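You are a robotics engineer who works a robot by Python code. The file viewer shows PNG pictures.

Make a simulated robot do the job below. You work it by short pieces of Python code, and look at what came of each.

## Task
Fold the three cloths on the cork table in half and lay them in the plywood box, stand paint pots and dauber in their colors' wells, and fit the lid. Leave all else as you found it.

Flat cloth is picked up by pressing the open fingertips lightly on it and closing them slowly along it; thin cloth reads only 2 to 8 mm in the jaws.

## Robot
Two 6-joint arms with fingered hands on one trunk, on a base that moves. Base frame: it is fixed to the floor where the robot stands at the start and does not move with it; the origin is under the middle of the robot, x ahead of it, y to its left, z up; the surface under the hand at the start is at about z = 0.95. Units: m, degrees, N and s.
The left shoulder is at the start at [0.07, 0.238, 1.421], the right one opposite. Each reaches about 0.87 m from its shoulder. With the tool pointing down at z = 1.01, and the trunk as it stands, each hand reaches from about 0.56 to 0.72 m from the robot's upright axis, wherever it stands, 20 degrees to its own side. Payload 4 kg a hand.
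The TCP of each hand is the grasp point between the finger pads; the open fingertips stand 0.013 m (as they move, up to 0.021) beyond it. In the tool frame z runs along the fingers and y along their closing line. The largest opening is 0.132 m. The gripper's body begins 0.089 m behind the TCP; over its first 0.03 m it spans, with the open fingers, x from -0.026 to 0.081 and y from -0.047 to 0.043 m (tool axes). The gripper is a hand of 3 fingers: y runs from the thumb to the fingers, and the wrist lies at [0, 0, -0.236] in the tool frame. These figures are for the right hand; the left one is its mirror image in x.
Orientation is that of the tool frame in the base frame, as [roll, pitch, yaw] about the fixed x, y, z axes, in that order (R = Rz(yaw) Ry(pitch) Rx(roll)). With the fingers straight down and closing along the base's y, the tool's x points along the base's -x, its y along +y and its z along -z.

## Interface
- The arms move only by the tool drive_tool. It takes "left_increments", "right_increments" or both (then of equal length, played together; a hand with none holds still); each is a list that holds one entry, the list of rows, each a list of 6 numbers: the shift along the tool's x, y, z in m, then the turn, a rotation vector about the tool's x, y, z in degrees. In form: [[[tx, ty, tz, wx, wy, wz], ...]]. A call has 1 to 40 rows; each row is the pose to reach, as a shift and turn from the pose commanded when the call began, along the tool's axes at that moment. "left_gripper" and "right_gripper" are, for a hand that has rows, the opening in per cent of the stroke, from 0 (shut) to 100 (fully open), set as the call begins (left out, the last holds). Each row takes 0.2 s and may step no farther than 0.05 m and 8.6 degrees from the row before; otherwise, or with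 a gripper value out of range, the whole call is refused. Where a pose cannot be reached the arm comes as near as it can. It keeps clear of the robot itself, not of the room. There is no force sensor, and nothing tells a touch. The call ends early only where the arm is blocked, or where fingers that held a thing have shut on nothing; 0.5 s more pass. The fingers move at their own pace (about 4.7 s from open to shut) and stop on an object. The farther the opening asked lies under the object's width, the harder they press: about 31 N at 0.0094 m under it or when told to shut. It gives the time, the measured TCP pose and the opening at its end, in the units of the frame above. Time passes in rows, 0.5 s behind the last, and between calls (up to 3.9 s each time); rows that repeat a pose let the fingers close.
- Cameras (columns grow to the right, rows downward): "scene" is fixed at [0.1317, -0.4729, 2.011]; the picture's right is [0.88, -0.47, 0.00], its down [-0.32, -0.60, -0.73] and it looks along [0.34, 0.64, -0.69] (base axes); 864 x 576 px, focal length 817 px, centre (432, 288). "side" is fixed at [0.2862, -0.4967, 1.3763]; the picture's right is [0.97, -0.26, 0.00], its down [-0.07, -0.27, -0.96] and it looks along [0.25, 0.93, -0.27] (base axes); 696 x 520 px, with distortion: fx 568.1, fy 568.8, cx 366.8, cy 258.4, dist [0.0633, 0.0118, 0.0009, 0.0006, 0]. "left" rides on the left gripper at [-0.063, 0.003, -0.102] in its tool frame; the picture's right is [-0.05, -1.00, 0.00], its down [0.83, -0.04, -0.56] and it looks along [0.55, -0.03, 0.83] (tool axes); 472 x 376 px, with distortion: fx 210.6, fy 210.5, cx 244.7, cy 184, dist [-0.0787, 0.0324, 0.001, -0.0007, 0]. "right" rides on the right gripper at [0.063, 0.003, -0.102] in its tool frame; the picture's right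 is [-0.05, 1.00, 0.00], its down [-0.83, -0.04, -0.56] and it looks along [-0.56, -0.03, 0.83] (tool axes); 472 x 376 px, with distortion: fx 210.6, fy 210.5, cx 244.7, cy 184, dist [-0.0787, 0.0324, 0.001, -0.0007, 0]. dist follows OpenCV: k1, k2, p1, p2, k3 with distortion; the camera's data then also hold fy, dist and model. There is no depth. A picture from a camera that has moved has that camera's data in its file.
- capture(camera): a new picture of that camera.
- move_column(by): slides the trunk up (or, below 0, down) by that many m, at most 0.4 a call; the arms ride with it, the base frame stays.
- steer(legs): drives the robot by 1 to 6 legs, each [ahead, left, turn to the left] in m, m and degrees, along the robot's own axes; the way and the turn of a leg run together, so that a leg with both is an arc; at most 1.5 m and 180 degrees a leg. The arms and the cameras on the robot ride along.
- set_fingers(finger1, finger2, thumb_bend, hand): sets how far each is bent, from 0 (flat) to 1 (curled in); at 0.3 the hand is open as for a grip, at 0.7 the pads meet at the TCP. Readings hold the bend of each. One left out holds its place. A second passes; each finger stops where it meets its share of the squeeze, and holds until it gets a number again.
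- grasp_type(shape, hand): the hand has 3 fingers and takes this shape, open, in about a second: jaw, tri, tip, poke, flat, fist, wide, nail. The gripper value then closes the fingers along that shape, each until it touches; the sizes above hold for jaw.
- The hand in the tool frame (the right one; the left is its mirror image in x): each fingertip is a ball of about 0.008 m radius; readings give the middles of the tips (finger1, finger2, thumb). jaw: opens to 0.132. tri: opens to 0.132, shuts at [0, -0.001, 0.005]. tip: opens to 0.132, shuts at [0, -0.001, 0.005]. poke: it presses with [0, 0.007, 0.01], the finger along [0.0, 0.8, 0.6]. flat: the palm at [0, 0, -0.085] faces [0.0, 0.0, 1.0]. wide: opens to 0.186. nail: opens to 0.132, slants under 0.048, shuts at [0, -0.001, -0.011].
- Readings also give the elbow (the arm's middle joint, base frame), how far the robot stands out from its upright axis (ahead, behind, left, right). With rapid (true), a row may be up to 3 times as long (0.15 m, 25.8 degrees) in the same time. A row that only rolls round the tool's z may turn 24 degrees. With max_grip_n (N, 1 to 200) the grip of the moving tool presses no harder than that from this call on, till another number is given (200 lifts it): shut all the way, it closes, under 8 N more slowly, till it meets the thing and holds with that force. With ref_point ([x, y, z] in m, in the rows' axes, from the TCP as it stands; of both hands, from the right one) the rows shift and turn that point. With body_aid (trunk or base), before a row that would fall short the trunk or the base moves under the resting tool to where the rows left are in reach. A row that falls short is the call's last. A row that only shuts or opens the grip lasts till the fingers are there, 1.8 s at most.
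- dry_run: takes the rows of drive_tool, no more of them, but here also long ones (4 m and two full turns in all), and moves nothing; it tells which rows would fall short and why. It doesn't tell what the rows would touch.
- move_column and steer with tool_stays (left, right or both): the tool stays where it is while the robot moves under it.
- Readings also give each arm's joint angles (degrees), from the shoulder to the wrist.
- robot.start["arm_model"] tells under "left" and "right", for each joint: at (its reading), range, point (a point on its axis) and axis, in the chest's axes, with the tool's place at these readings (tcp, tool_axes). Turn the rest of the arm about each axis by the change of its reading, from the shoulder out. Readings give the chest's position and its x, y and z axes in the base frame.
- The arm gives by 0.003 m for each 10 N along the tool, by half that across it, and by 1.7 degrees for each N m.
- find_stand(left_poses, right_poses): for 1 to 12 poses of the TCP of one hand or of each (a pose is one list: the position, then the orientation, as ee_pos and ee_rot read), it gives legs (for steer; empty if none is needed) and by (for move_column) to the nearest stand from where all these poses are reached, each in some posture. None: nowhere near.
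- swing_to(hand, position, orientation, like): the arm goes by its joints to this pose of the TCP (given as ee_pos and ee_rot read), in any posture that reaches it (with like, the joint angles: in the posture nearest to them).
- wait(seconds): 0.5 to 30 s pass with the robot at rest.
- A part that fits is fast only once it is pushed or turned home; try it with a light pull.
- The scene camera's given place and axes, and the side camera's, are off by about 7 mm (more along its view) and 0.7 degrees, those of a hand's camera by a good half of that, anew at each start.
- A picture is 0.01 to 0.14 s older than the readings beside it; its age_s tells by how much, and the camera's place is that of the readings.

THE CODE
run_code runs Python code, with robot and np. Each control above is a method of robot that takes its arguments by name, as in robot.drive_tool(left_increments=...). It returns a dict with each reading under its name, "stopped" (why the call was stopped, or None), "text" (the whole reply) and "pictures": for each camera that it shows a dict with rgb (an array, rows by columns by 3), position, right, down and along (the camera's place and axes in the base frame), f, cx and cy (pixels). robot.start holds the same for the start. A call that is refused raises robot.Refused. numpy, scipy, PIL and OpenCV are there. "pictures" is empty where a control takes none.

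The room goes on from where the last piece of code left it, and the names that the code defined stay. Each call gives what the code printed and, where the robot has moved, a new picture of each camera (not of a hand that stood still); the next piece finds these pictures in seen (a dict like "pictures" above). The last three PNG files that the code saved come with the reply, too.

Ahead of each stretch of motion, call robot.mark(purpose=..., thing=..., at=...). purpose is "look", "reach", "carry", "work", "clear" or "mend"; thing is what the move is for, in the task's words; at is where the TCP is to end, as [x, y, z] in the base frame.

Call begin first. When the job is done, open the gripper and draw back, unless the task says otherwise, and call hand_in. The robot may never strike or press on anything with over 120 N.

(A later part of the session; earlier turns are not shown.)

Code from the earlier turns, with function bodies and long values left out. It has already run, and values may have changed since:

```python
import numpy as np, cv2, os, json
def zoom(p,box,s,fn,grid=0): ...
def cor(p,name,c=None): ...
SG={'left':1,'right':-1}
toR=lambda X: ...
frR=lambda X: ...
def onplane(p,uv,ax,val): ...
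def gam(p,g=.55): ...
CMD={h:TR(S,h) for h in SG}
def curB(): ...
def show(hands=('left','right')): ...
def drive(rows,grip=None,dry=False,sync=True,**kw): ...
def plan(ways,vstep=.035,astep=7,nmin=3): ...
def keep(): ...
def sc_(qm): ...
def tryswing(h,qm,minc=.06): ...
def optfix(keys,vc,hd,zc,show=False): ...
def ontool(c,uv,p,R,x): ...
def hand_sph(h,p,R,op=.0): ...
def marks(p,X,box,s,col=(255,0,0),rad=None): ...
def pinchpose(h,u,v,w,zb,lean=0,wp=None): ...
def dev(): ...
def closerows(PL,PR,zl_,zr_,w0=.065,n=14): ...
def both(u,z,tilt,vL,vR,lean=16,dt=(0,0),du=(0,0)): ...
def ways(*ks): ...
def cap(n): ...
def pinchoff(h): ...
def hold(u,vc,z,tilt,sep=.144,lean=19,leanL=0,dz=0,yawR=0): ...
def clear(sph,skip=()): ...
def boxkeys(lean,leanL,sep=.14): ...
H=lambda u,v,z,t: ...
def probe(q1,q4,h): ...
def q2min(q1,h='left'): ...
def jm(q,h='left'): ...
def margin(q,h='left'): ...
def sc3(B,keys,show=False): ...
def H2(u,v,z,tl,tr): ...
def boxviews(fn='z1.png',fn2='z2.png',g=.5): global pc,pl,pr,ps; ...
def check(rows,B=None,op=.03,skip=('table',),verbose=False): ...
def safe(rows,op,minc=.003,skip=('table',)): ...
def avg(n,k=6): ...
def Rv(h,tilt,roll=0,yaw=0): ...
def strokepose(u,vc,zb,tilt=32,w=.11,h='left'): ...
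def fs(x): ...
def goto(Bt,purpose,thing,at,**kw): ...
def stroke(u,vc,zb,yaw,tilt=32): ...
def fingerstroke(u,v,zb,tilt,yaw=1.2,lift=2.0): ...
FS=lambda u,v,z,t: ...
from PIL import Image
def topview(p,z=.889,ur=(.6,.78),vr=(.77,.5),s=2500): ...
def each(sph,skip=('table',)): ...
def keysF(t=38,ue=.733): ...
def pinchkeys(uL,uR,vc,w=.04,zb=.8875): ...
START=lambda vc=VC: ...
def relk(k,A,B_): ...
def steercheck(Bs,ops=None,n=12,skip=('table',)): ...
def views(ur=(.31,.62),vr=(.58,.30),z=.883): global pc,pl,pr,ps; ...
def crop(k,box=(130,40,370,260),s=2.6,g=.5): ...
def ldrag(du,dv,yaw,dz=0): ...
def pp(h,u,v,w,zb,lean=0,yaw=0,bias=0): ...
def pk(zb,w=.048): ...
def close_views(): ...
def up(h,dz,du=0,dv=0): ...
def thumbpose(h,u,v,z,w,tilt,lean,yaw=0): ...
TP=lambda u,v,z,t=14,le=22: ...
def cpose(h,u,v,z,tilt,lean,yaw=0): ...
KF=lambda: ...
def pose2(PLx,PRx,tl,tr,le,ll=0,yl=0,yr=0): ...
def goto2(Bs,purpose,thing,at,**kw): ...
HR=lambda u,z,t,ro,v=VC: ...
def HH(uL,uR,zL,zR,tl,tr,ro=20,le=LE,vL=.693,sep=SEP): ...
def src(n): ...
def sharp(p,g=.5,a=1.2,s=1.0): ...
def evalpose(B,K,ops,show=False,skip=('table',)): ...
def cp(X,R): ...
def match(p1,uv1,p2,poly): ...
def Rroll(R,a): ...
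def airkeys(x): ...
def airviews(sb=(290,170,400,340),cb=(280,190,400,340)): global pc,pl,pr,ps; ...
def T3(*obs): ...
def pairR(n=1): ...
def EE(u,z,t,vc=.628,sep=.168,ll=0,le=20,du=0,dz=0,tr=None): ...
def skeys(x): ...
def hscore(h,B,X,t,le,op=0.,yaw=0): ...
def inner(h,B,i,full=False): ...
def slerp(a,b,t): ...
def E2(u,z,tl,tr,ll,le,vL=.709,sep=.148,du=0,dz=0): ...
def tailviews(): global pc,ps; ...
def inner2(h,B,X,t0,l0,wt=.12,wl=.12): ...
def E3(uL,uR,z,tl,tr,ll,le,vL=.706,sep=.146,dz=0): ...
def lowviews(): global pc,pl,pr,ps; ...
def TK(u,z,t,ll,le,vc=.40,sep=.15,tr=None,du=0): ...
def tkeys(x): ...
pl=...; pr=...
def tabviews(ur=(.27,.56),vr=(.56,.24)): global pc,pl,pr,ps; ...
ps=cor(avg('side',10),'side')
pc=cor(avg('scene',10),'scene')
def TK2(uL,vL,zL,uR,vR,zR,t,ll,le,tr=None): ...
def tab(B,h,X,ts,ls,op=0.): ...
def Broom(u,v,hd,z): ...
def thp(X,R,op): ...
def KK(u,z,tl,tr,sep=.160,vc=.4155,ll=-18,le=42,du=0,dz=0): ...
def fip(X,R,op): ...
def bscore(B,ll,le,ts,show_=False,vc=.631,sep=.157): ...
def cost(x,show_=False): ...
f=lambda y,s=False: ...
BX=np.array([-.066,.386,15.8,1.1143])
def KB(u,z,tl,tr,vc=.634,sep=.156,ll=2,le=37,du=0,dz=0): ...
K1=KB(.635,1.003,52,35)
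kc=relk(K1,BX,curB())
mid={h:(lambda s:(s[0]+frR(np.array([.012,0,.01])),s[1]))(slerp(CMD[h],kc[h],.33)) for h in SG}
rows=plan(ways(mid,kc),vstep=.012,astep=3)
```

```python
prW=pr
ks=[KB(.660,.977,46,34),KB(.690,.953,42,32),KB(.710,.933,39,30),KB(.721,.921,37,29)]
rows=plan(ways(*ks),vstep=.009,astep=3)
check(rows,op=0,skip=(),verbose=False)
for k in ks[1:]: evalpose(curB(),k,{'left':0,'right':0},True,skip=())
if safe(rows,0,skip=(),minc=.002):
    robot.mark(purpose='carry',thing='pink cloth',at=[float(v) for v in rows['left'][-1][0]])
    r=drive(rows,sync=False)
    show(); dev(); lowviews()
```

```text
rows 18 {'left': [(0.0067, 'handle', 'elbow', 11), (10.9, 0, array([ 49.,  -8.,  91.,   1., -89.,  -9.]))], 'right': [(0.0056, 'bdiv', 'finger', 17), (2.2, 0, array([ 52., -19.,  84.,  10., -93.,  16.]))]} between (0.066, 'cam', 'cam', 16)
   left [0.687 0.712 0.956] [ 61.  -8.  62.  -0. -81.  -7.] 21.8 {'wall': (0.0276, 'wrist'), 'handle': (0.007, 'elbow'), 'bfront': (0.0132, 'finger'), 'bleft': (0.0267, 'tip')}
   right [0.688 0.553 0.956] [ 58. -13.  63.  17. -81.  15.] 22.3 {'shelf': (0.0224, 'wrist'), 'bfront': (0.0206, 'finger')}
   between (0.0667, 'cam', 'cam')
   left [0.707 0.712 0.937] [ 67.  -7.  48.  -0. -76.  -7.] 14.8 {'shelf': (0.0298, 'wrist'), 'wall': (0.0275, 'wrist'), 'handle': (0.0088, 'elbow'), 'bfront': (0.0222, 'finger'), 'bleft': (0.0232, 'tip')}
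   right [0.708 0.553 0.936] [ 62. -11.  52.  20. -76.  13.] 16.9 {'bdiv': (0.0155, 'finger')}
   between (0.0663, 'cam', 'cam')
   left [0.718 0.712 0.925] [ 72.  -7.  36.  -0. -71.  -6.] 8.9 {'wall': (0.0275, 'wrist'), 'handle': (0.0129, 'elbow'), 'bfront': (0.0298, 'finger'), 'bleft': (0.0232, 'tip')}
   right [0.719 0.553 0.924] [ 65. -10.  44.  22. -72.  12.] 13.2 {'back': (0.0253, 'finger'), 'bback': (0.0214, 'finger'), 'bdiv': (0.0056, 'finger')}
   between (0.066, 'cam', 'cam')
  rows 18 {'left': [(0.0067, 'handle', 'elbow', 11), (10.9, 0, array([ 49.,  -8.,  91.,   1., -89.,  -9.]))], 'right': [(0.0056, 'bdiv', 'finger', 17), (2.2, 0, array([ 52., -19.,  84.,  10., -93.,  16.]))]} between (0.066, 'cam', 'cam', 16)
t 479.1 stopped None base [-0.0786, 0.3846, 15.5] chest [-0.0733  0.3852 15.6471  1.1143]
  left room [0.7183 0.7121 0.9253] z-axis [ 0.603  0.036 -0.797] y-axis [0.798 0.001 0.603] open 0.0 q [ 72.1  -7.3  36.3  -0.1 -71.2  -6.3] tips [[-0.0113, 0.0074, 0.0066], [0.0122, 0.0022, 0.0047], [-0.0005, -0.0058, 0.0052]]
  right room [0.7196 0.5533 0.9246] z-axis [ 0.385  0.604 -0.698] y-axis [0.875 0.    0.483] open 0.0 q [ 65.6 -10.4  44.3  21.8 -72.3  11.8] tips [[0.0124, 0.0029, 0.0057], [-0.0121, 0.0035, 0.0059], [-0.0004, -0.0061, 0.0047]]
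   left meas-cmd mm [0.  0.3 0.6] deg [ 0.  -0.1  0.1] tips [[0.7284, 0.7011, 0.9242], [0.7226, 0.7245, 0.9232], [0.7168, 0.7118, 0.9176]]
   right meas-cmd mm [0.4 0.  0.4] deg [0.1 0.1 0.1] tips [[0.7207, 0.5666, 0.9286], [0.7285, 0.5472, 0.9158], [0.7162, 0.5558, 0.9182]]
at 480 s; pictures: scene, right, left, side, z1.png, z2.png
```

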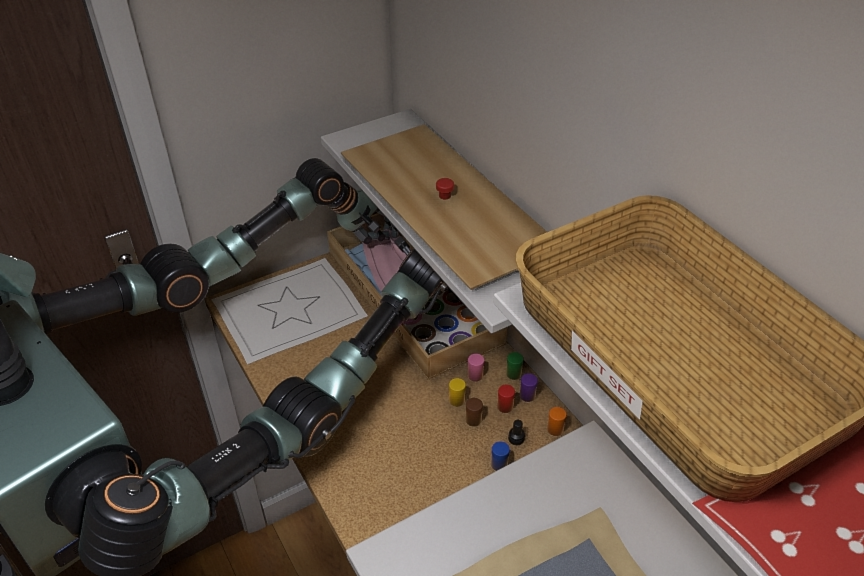

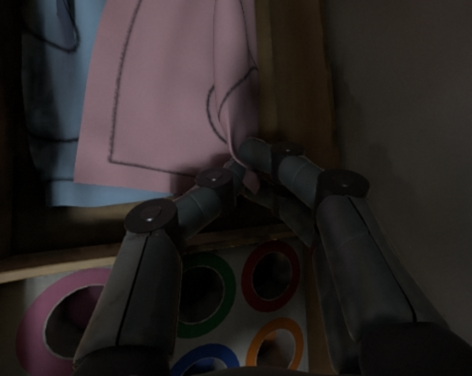

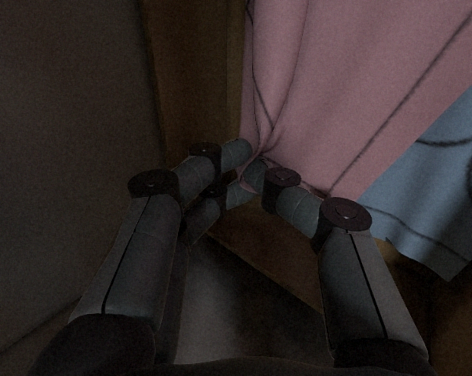

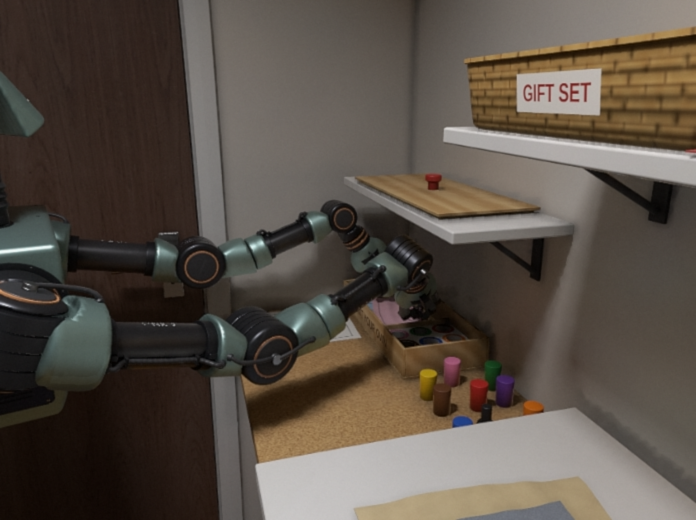

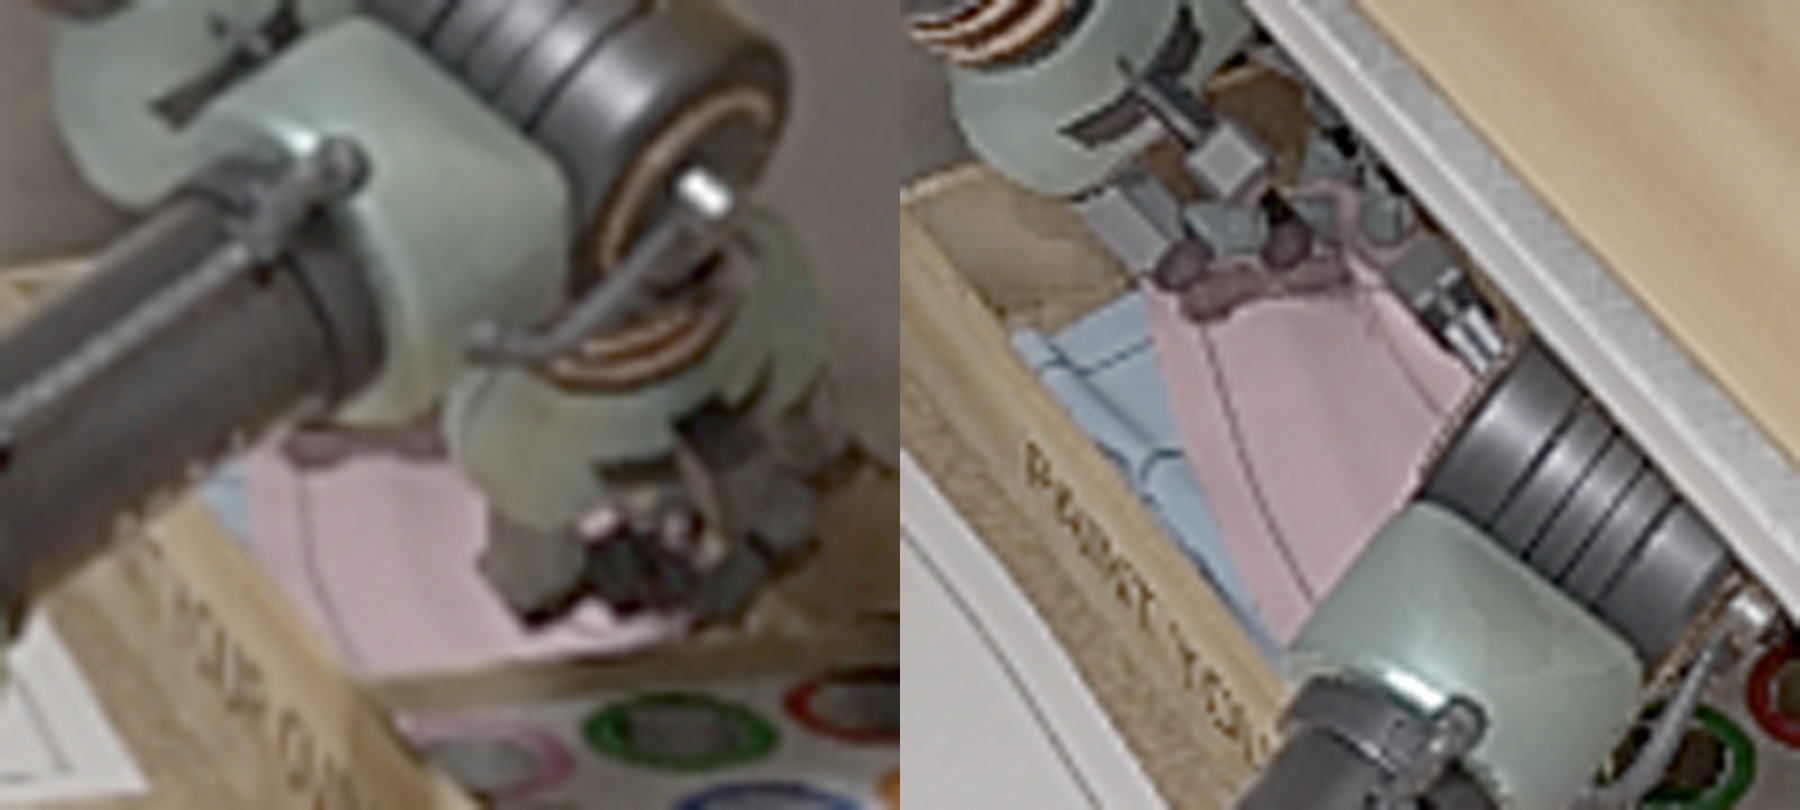

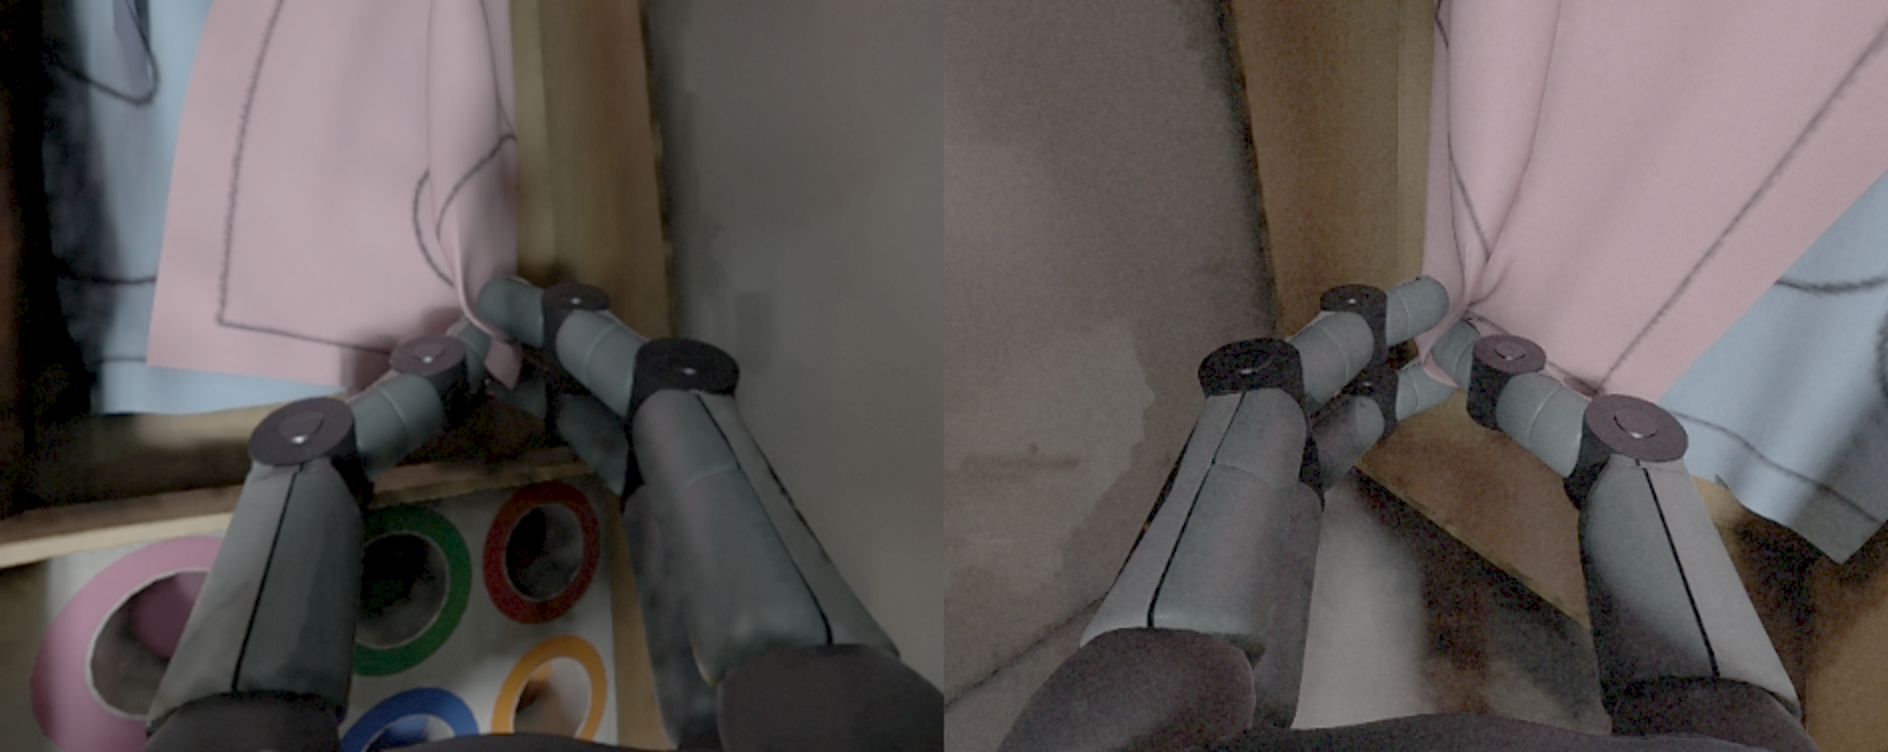

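```python
print('R corner',onplane(pr,(74,182),2,.895).round(4),'border',onplane(pr,(110.5,161),2,.895).round(4),'edge',onplane(pr,(106,0),2,.895).round(4))
print('L border',onplane(pl,(328,195),2,.895).round(4),'edge',onplane(pl,(360,198),2,.895).round(4),onplane(pl,(471,88),2,.895).round(4))
for uv in [(362.5,243),(364,255),(371,272),(378,288)]: print(onplane(pc,uv,2,.895).round(4))
a=topview(sharp(pc,.55,.7),z=.895,ur=(.58,.80),vr=(.79,.49),s=3500); Image.fromarray(a).save('z1.png')
zoom(gam(pl,.42),(180,0,472,280),4,'z2.png',20); zoom(gam(pr,.42),(20,0,320,260),4,'z3.png',20)
```

```text
R corner [0.6315 0.5526 0.895 ] border [0.6484 0.5642 0.895 ] edge [0.6456 0.6609 0.895 ]
L border [0.6776 0.7237 0.895 ] edge [0.6606 0.7168 0.895 ] [0.6437 0.6556 0.895 ]
[0.6701 0.7417 0.895 ]
[0.6549 0.7054 0.895 ]
[0.6429 0.6509 0.895 ]
[0.6327 0.6014 0.895 ]
at 480 s; pictures: z1.png, z2.png, z3.png
```

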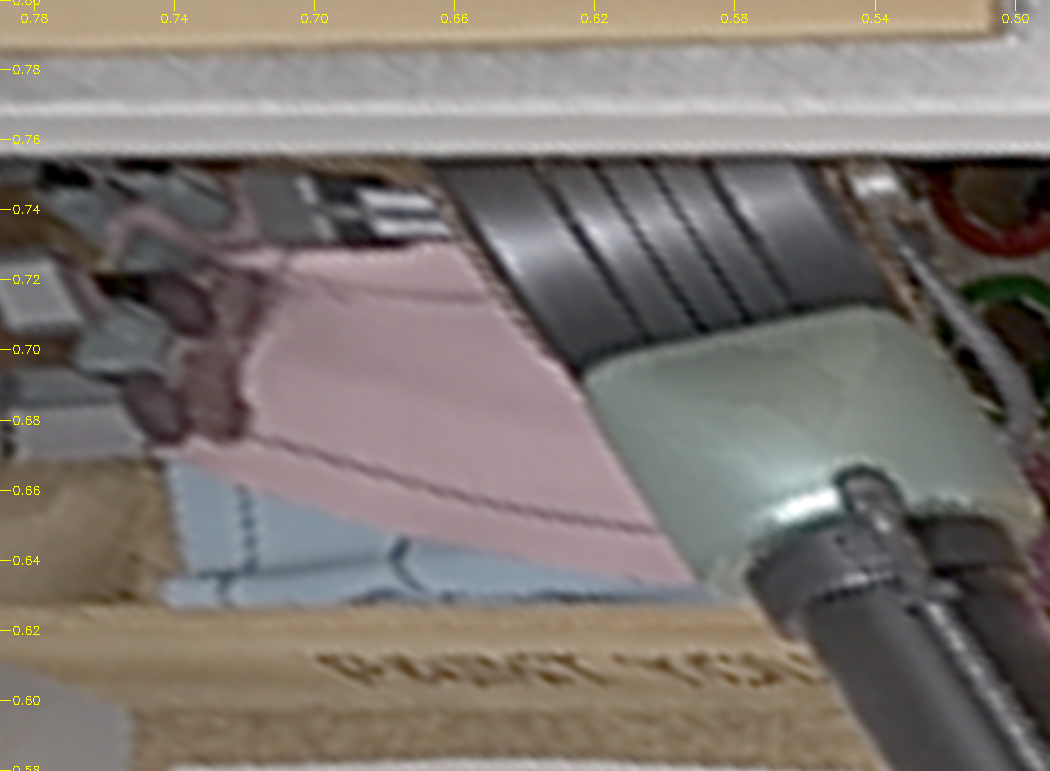

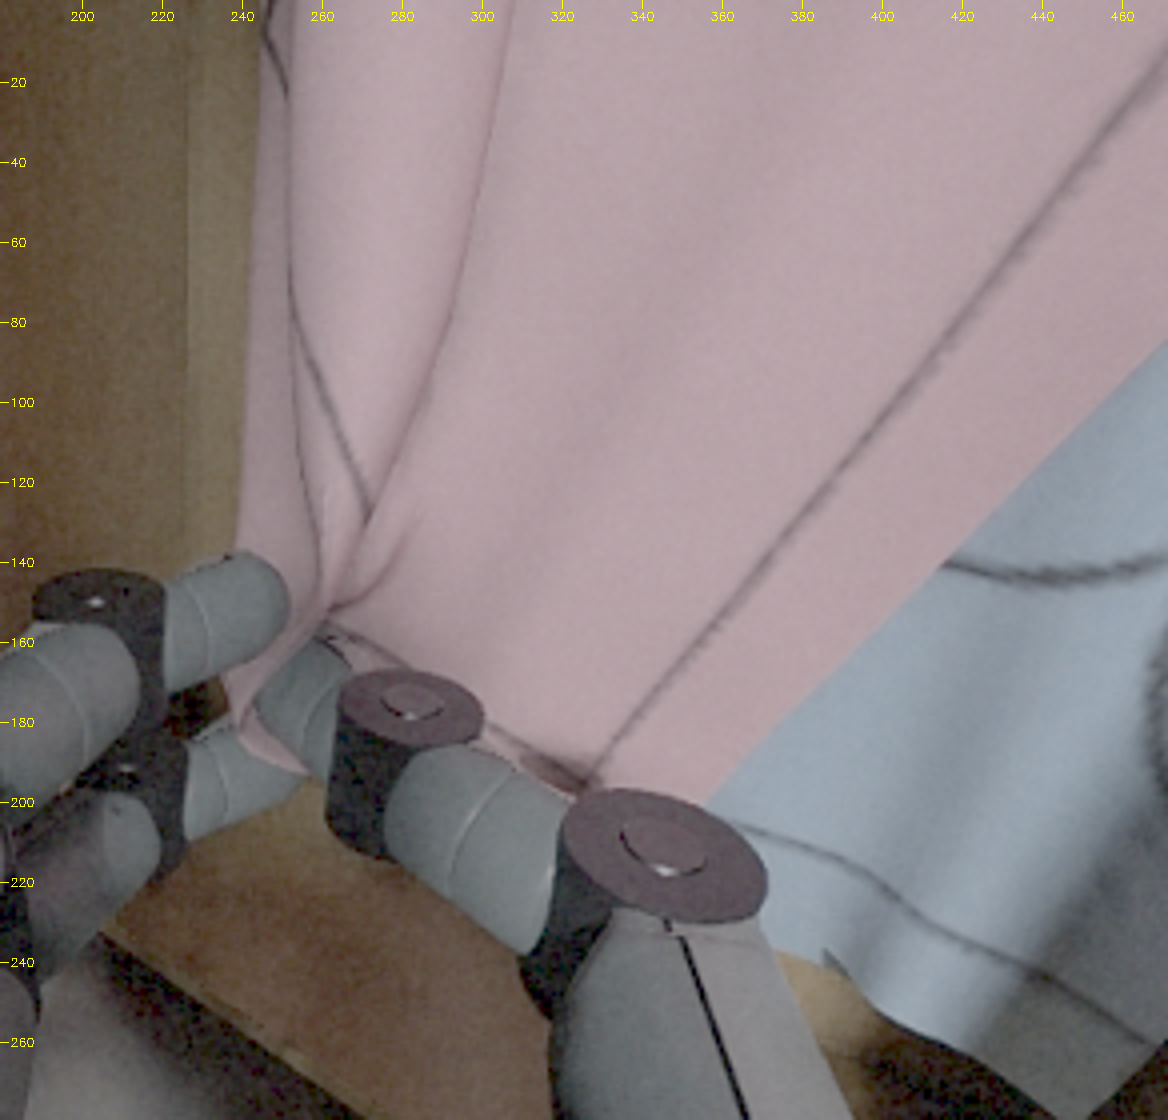

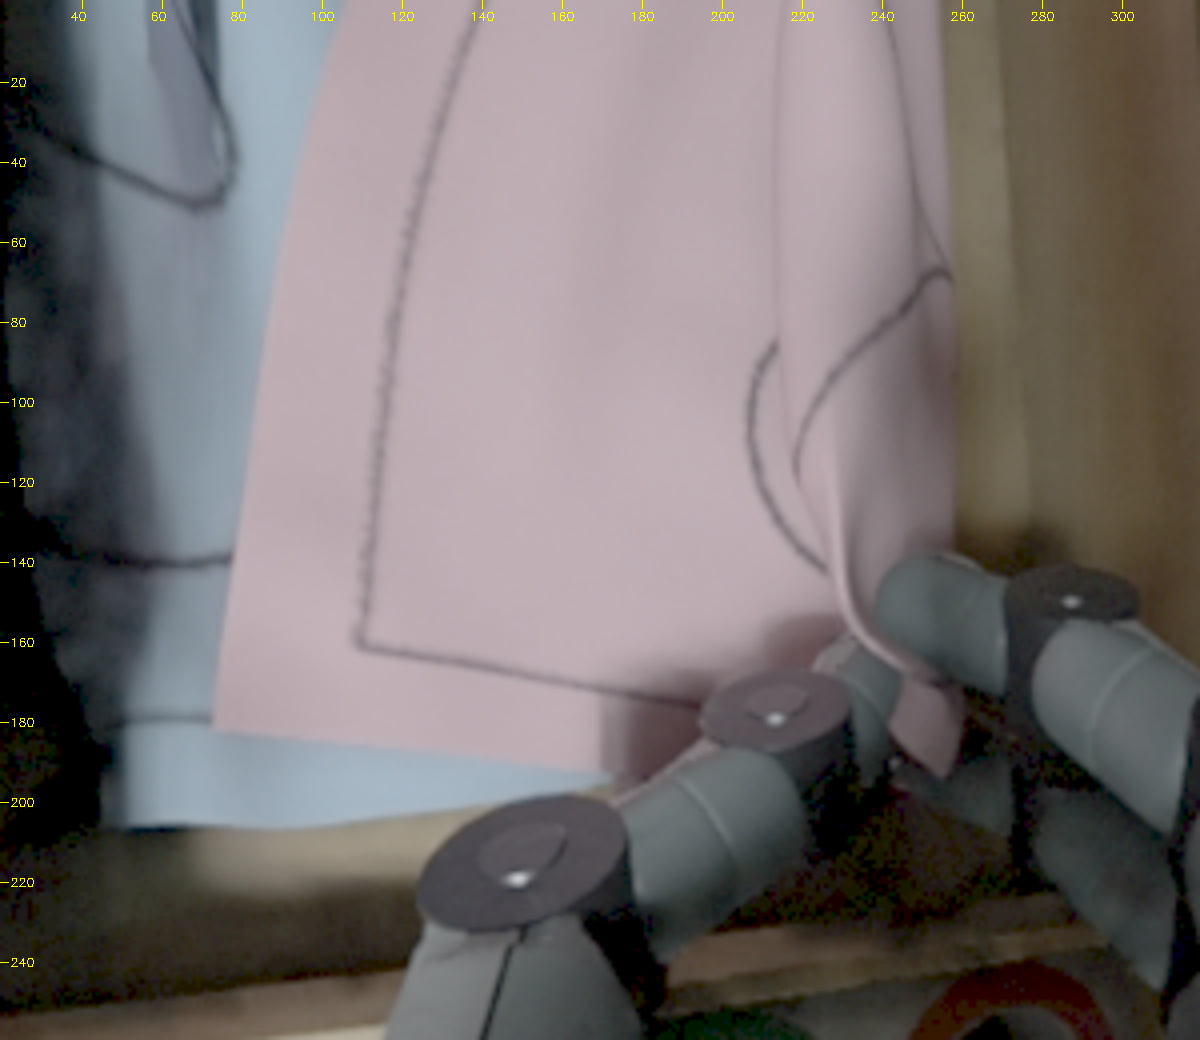

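```python
polyL=[(355,200),(380,175),(410,145),(440,115),(471,85)]
for uv in [(362.3,243),(364,251),(365.8,256),(368,263),(371,272)]: print(uv,match(pc,uv,pl,polyL))
polyB=[(326,196),(360,153),(400,100),(440,50),(471,12)]
for uv in [(369.5,249),(370.5,255),(373,263),(377,275),(381,282)]: print('b',uv,match(pc,uv,pl,polyB))
for uv in [(372.5,300),(372.5,304),(373,309)]: print('s',uv,match(ps,uv,pl,polyL))
zoom(sharp(pc,.5,.9),(345,220,405,295),12,'z1.png',5); zoom(sharp(ps,.5,.9),(355,285,415,335),16,'z2.png',5)
```

```text
(362.3, 243) (np.float64(18.0), array([0.659 , 0.7074, 0.9212]), array([355., 200.]))
(364, 251) (np.float64(0.1), array([0.6621, 0.7195, 0.8925]), array([357., 198.]))
(365.8, 256) (np.float64(0.1), array([0.6573, 0.702 , 0.8937]), array([377., 178.]))
(368, 263) (np.float64(0.0), array([0.651 , 0.68  , 0.8937]), array([412., 143.]))
(371, 272) (np.float64(2.0), array([0.6441, 0.6547, 0.8916]), array([471.,  85.]))
b (369.5, 249) (np.float64(0.0), array([0.6789, 0.7277, 0.8846]), array([330., 192.]))
b (370.5, 255) (np.float64(0.1), array([0.6765, 0.7196, 0.8749]), array([341., 177.]))
b (373, 263) (np.float64(0.2), array([0.6704, 0.6967, 0.8723]), array([364., 148.]))
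b (377, 275) (np.float64(0.0), array([0.6623, 0.6641, 0.8674]), array([406.,  93.]))
b (381, 282) (np.float64(1.5), array([0.6551, 0.6331, 0.8755]), array([471.,  12.]))
s (372.5, 300) (np.float64(2.1), array([0.6619, 0.7161, 0.9005]), array([355., 200.]))
s (372.5, 304) (np.float64(0.0), array([0.6603, 0.7131, 0.8917]), array([364., 191.]))
s (373, 309) (np.float64(0.0), array([0.6506, 0.6792, 0.8925]), array([414., 141.]))
at 480 s; pictures: z1.png, z2.png
```

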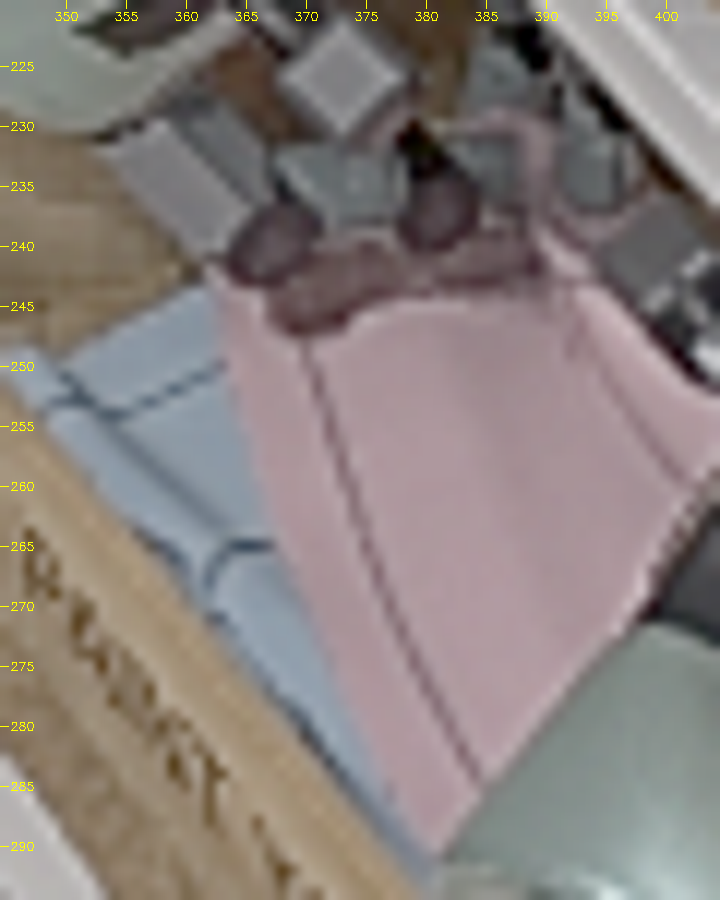

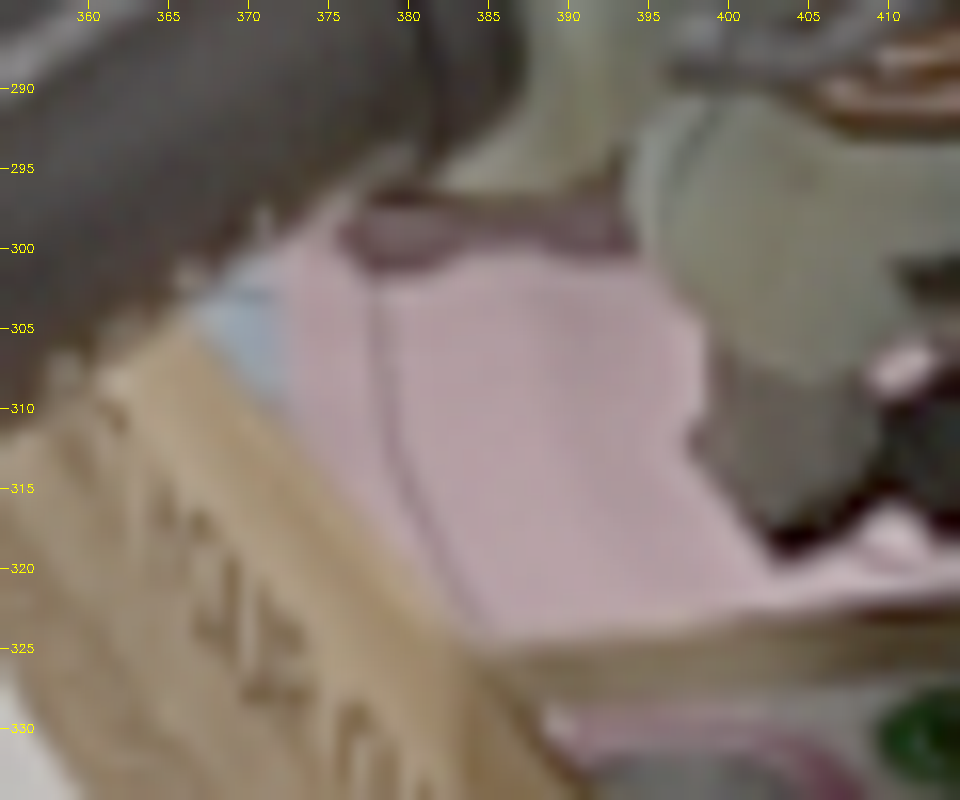

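```python
k0=KB(.733,.921,40,30)
rows=plan(ways(k0),vstep=.006,astep=3)
ok1=safe(rows,0,skip=(),minc=.002)
sv=dict(CMD)
for h in SG: CMD[h]=k0[h]
ks=[KB(.734,.928,41,31),KB(.731,.95,46,34,sep=.158),KB(.705,.982,52,36,sep=.16,ll=4),KB(.64,1.0,54,37,sep=.16,ll=4)]
r0=plan(ways(ks[0]),nmin=4)
for h in SG: CMD[h]=ks[0][h]
r1=plan(ways(*ks[1:]),vstep=.014,astep=4)
CMD.update(sv)
rows2={h:r0[h]+r1[h] for h in SG}
check(rows2,op=.026,skip=(),verbose=True)
```

```text
rows 4 {'left': [(0.013, 'handle', 'elbow', 0), (15.7, 3, array([ 72.,  -7.,  34.,   0., -66.,  -6.]))], 'right': [(0.0047, 'bdiv', 'finger', 3), (12.5, 0, array([ 66., -10.,  44.,  22., -72.,  12.]))]} between (0.0661, 'cam', 'cam', 0)
    0 left [0.73  0.712 0.925] [ 72.  -7.  35.   0. -67.  -6.] (0.0105, 'bback', 'tip')
    0 right [0.731 0.553 0.925] [ 68. -10.  39.  22. -69.  10.] (0.0026, 'bback', 'finger')
    1 left [0.731 0.712 0.928] [ 72.  -7.  35.   0. -67.  -6.] (0.0102, 'bback', 'tip')
    1 right [0.732 0.553 0.928] [ 68. -10.  40.  22. -69.  10.] (0.0035, 'bback', 'tip')
    2 left [0.731 0.712 0.931] [ 72.  -7.  36.   0. -67.  -6.] (0.0099, 'bback', 'tip')
    2 right [0.732 0.553 0.93 ] [ 68. -10.  40.  22. -69.  10.] (0.0037, 'bback', 'tip')
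    3 left [0.731 0.712 0.931] [ 72.  -7.  36.   0. -67.  -6.] (0.0098, 'bback', 'tip')
    3 right [0.732 0.553 0.931] [ 68. -10.  40.  22. -69.  10.] (0.0038, 'bback', 'tip')
    4 left [0.731 0.712 0.934] [ 71.  -7.  38.   0. -67.  -6.] (0.01, 'bback', 'tip')
    4 right [0.732 0.553 0.934] [ 67. -10.  41.  22. -69.  10.] (0.0039, 'bback', 'tip')
    5 left [0.73  0.712 0.941] [ 69.  -7.  42.   1. -68.  -7.] (0.0097, 'handle', 'elbow')
    5 right [0.731 0.553 0.941] [ 67. -10.  44.  21. -70.  10.] (0.0052, 'bback', 'tip')
    6 left [0.728 0.713 0.952] [ 66.  -7.  48.   1. -69.  -7.] (0.0082, 'handle', 'elbow')
    6 right [0.729 0.552 0.952] [ 66. -11.  47.  20. -71.  11.] (0.0113, 'bback', 'tip')
    7 left [0.723 0.713 0.963] [ 64.  -8.  54.   0. -70.  -7.] (0.0079, 'handle', 'elbow')
    7 right [0.724 0.552 0.964] [ 65. -11.  51.  19. -73.  11.] (0.018, 'shelf', 'wrist')
    8 left [0.716 0.713 0.973] [ 61.  -8.  60.  -1. -71.  -7.] (0.0093, 'handle', 'elbow')
    8 right [0.715 0.552 0.975] [ 63. -12.  56.  18. -76.  12.] (0.0092, 'shelf', 'wrist')
    9 left [0.706 0.714 0.982] [ 59.  -8.  65.  -2. -73.  -7.] (0.013, 'handle', 'elbow')
    9 right [0.706 0.551 0.983] [ 62. -13.  60.  17. -78.  13.] (0.002, 'shelf', 'wrist')
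    10 left [0.695 0.714 0.988] [ 57.  -8.  70.  -2. -75.  -7.] (0.0171, 'handle', 'elbow')
    10 right [0.694 0.551 0.989] [ 60. -13.  65.  16. -81.  14.] (0.0004, 'shelf', 'wrist')
    11 left [0.683 0.714 0.993] [ 55.  -8.  75.  -2. -77.  -7.] (0.0224, 'handle', 'elbow')
    11 right [0.682 0.551 0.994] [ 58. -14.  69.  15. -83.  14.] (0.0034, 'shelf', 'wrist')
    12 left [0.67  0.714 0.997] [ 53.  -8.  79.  -2. -79.  -8.] (0.0285, 'handle', 'elbow')
    12 right [0.67  0.551 0.998] [ 56. -15.  73.  13. -85.  14.] (0.007, 'shelf', 'wrist')
    13 left [0.658 0.714 1.   ] [ 51.  -8.  83.  -2. -81.  -8.] (0.0314, 'bfront', 'finger')
    13 right [0.658 0.551 1.   ] [ 55. -17.  77.  12. -87.  15.] (0.0127, 'shelf', 'wrist')
    14 left [0.646 0.714 1.001] [ 50.  -8.  87.  -2. -83.  -8.] (0.0312, 'bfront', 'finger')
    14 right [0.647 0.551 1.002] [ 53. -18.  80.  11. -89.  15.] (0.0199, 'table', 'elbow')
    15 left [0.639 0.714 1.002] [ 49.  -8.  89.  -2. -84.  -8.] (0.0319, 'bfront', 'finger')
    15 right [0.64  0.551 1.003] [ 52. -18.  82.  10. -90.  15.] (0.0174, 'table', 'elbow')
    16 left [0.636 0.714 1.003] [ 48.  -9.  90.  -2. -84.  -8.] (0.0322, 'bfront', 'finger')
    16 right [0.638 0.551 1.003] [ 52. -19.  83.  10. -90.  15.] (0.0165, 'table', 'elbow')
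  rows 17 {'left': [(0.0079, 'handle', 'elbow', 7), (10.1, 16, array([ 48.,  -9.,  90.,  -2., -84.,  -8.]))], 'right': [(0.0004, 'shelf', 'wrist', 10), (2.7, 16, array([ 52., -19.,  83.,  10., -90.,  15.]))]} between (0.0667, 'cam', 'cam', 0)
at 484 s; pictures: scene, side
```

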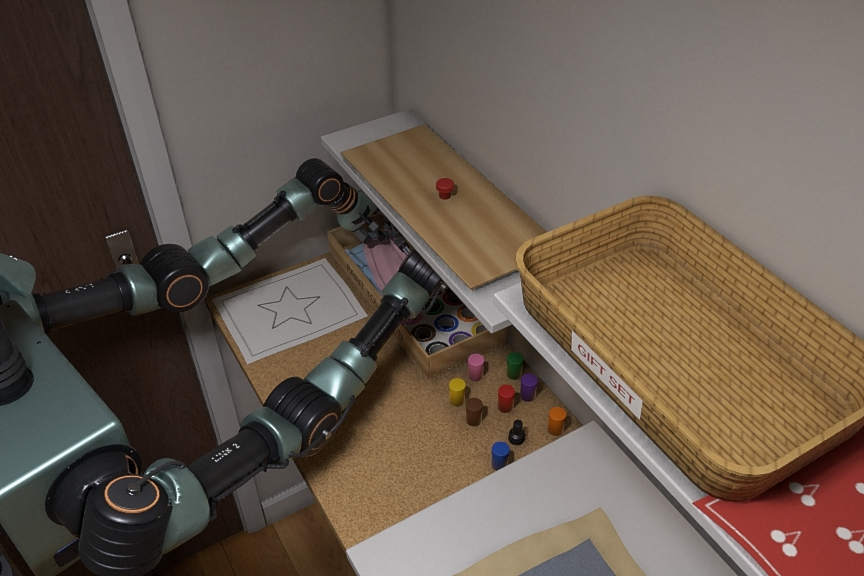

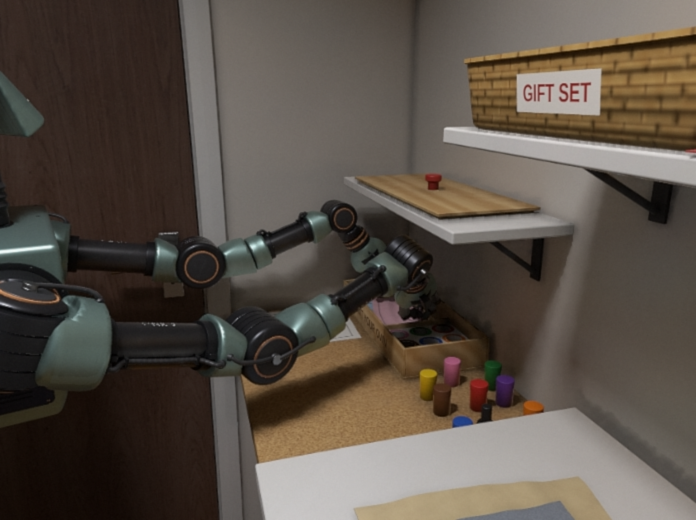

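```python
k0=KB(.732,.921,40,30)
rows=plan(ways(k0),vstep=.006,astep=3)
sv=dict(CMD)
for h in SG: CMD[h]=k0[h]
ks=[KB(.7325,.928,41,32,ll=3),KB(.730,.95,47,38,sep=.158,ll=4),KB(.70,.975,52,43,sep=.16,ll=5,le=38)]
r0=plan(ways(ks[0]),nmin=4)
for h in SG: CMD[h]=ks[0][h]
r1=plan(ways(*ks[1:]),vstep=.012,astep=4)
CMD.update(sv)
rows2={h:r0[h]+r1[h] for h in SG}
c=check(rows2,op=.026,skip=())
if c>.002 and safe(rows,0,skip=(),minc=.002):
    robot.mark(purpose='carry',thing='pink cloth',at=[float(v) for v in rows['left'][-1][0]])
    r=drive(rows,sync=False)
    if safe(rows2,.026,skip=(),minc=.002):
        robot.mark(purpose='clear',thing='pink cloth',at=[float(v) for v in rows2['left'][-1][0]])
        r=drive(rows2,grip={'left':.026,'right':.026},sync=False)
    show(); lowviews()
```

```text
rows 13 {'left': [(0.0112, 'bback', 'tip', 2), (11.3, 12, array([ 56.,  -9.,  69.,  -4., -74.,  -6.]))], 'right': [(0.003, 'bdiv', 'finger', 0), (7.8, 12, array([ 55., -14.,  70.,  15., -75.,   8.]))]} between (0.0647, 'cam', 'cam', 3)
  rows 3 {'left': [(0.0126, 'handle', 'elbow', 2), (15.7, 2, array([ 72.,  -7.,  35.,   0., -67.,  -6.]))], 'right': [(0.0047, 'bdiv', 'finger', 2), (12.6, 0, array([ 66., -10.,  44.,  22., -72.,  12.]))]} between (0.0661, 'cam', 'cam', 0)
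  rows 13 {'left': [(0.0112, 'bback', 'tip', 2), (11.3, 12, array([ 56.,  -9.,  69.,  -4., -74.,  -6.]))], 'right': [(0.003, 'bdiv', 'finger', 0), (7.8, 12, array([ 55., -14.,  70.,  15., -75.,   8.]))]} between (0.0647, 'cam', 'cam', 3)
t 493.6 stopped None base [-0.0786, 0.3846, 15.5] chest [-0.0737  0.3852 15.6471  1.1143]
  left room [0.696  0.7142 0.9775] z-axis [ 0.785  0.087 -0.613] y-axis [0.616 0.004 0.788] open 0.0276 q [ 56.5  -8.8  69.2  -3.4 -73.5  -6.3] tips [[-0.0118, 0.0221, 0.0043], [0.0121, 0.0209, 0.0051], [0.0, -0.024, 0.0042]]
  right room [0.6967 0.5507 0.9779] z-axis [ 0.536  0.615 -0.579] y-axis [0.733 0.002 0.68 ] open 0.0281 q [ 54.9 -14.   69.8  15.  -75.5   8.5] tips [[0.0116, 0.0217, 0.0051], [-0.012, 0.0207, 0.0053], [0.0, -0.0222, 0.0046]]
at 494 s; pictures: scene, right, left, side, z1.png, z2.png
```

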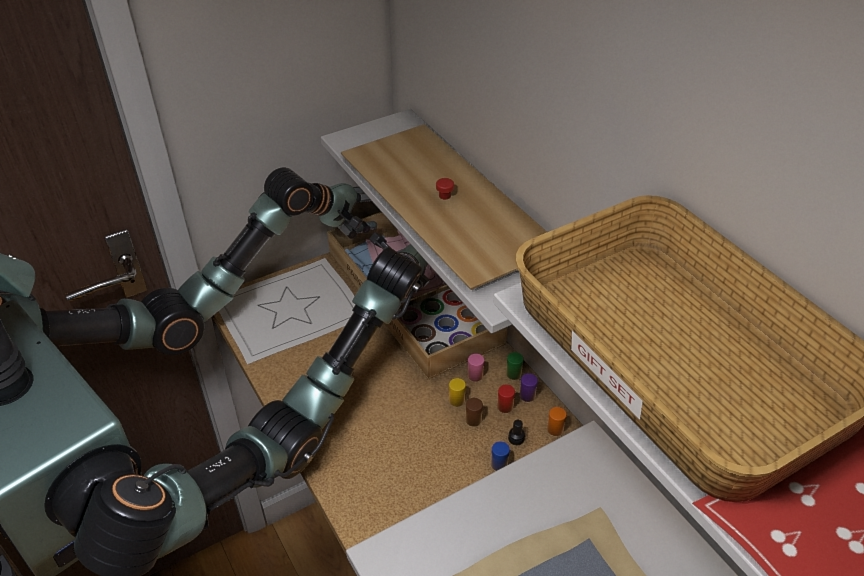

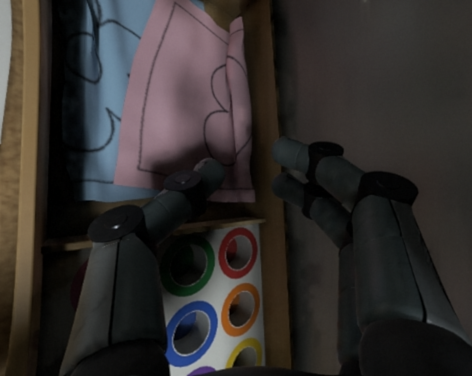

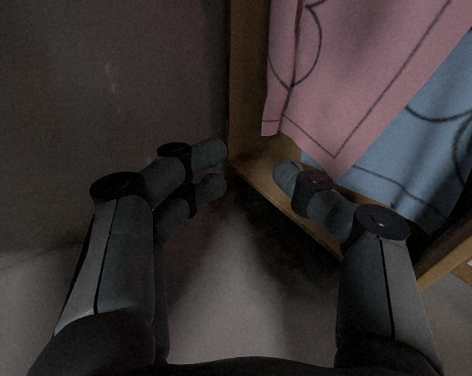

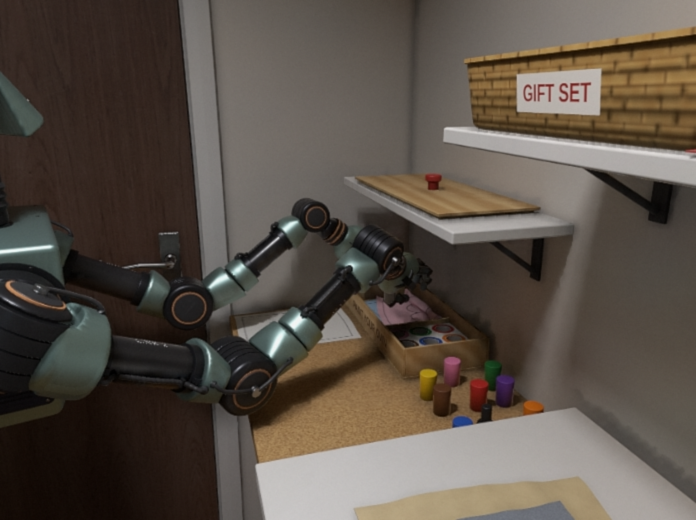

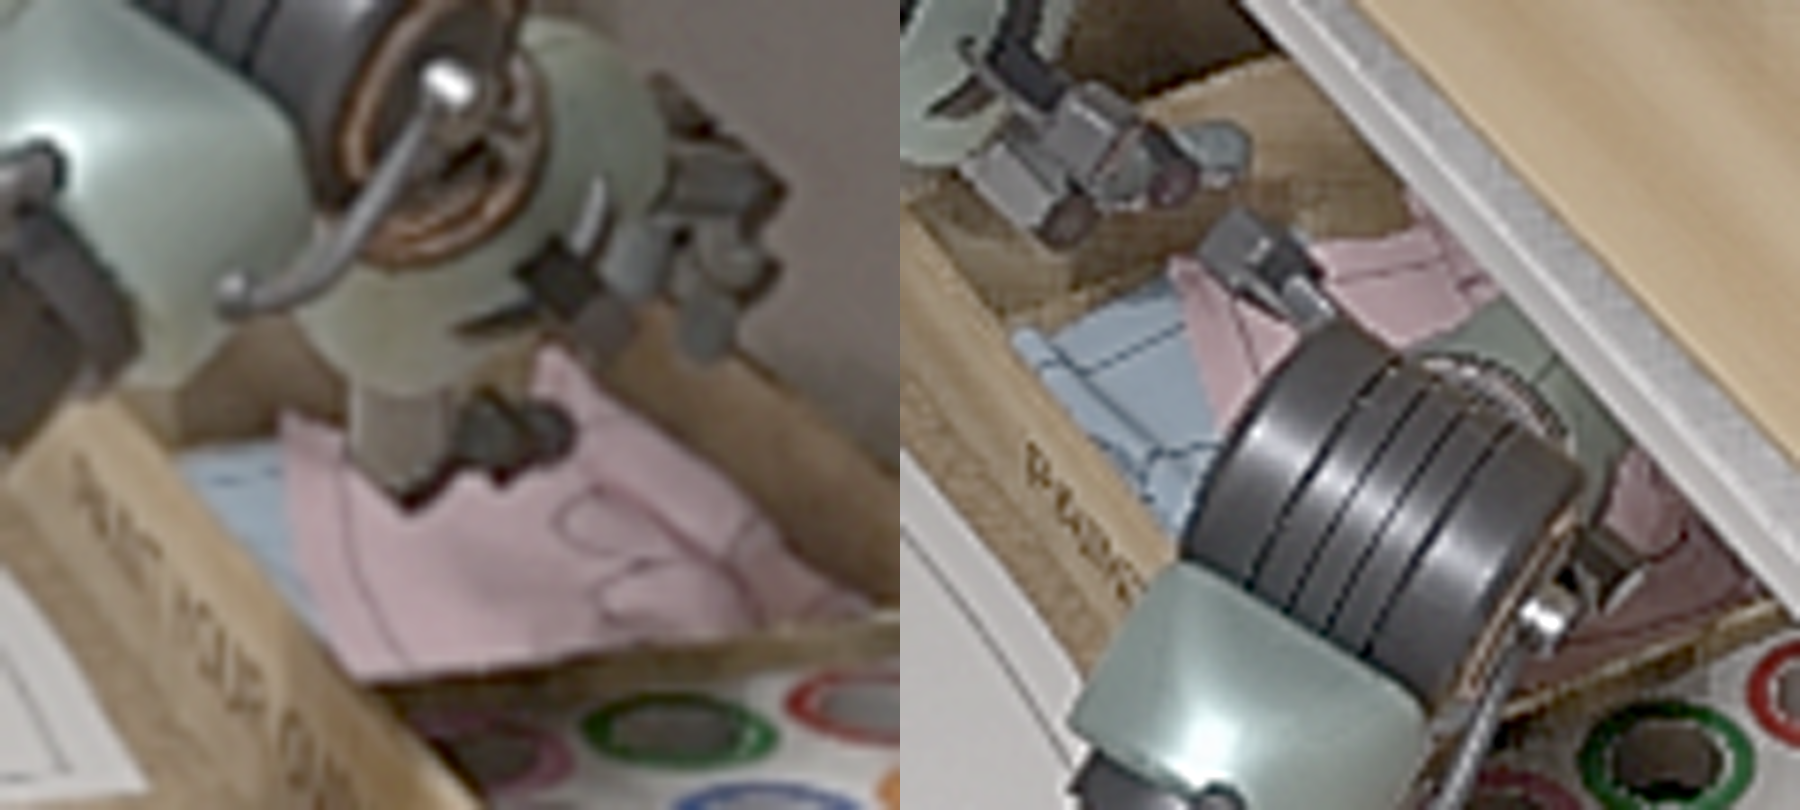

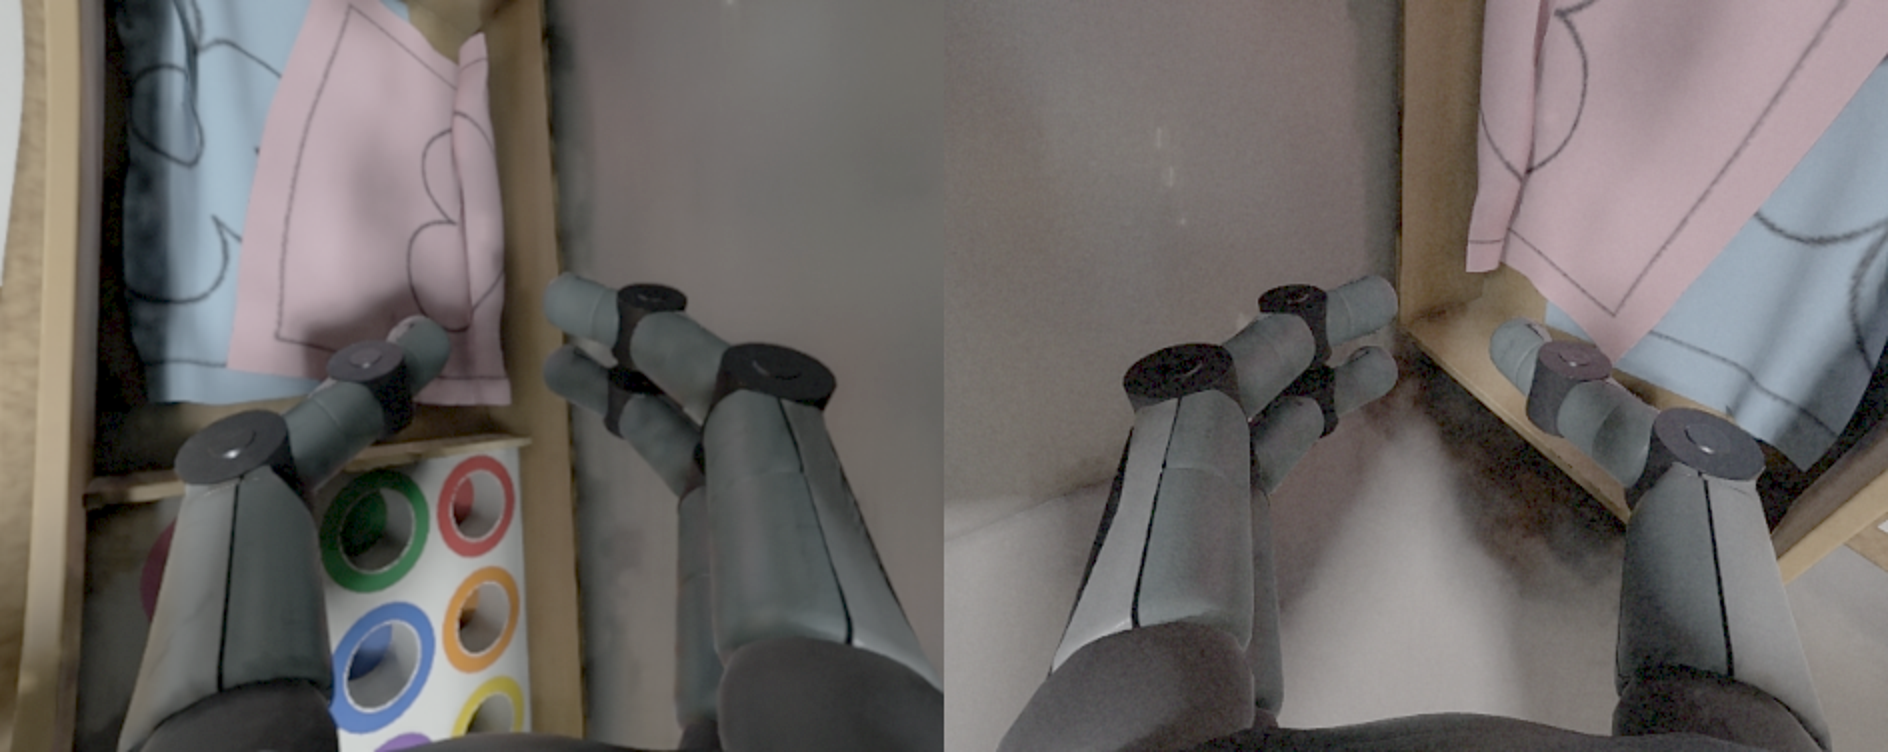

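```python
pr=cor(avg('right',8),'right'); pl=cor(avg('left',8),'left')
zoom(gam(pr,.45),(90,0,290,220),5,'z1.png',10); zoom(gam(pl,.42),(230,0,472,220),5,'z2.png',10)
```

```text
at 494 s; pictures: z1.png, z2.png
```

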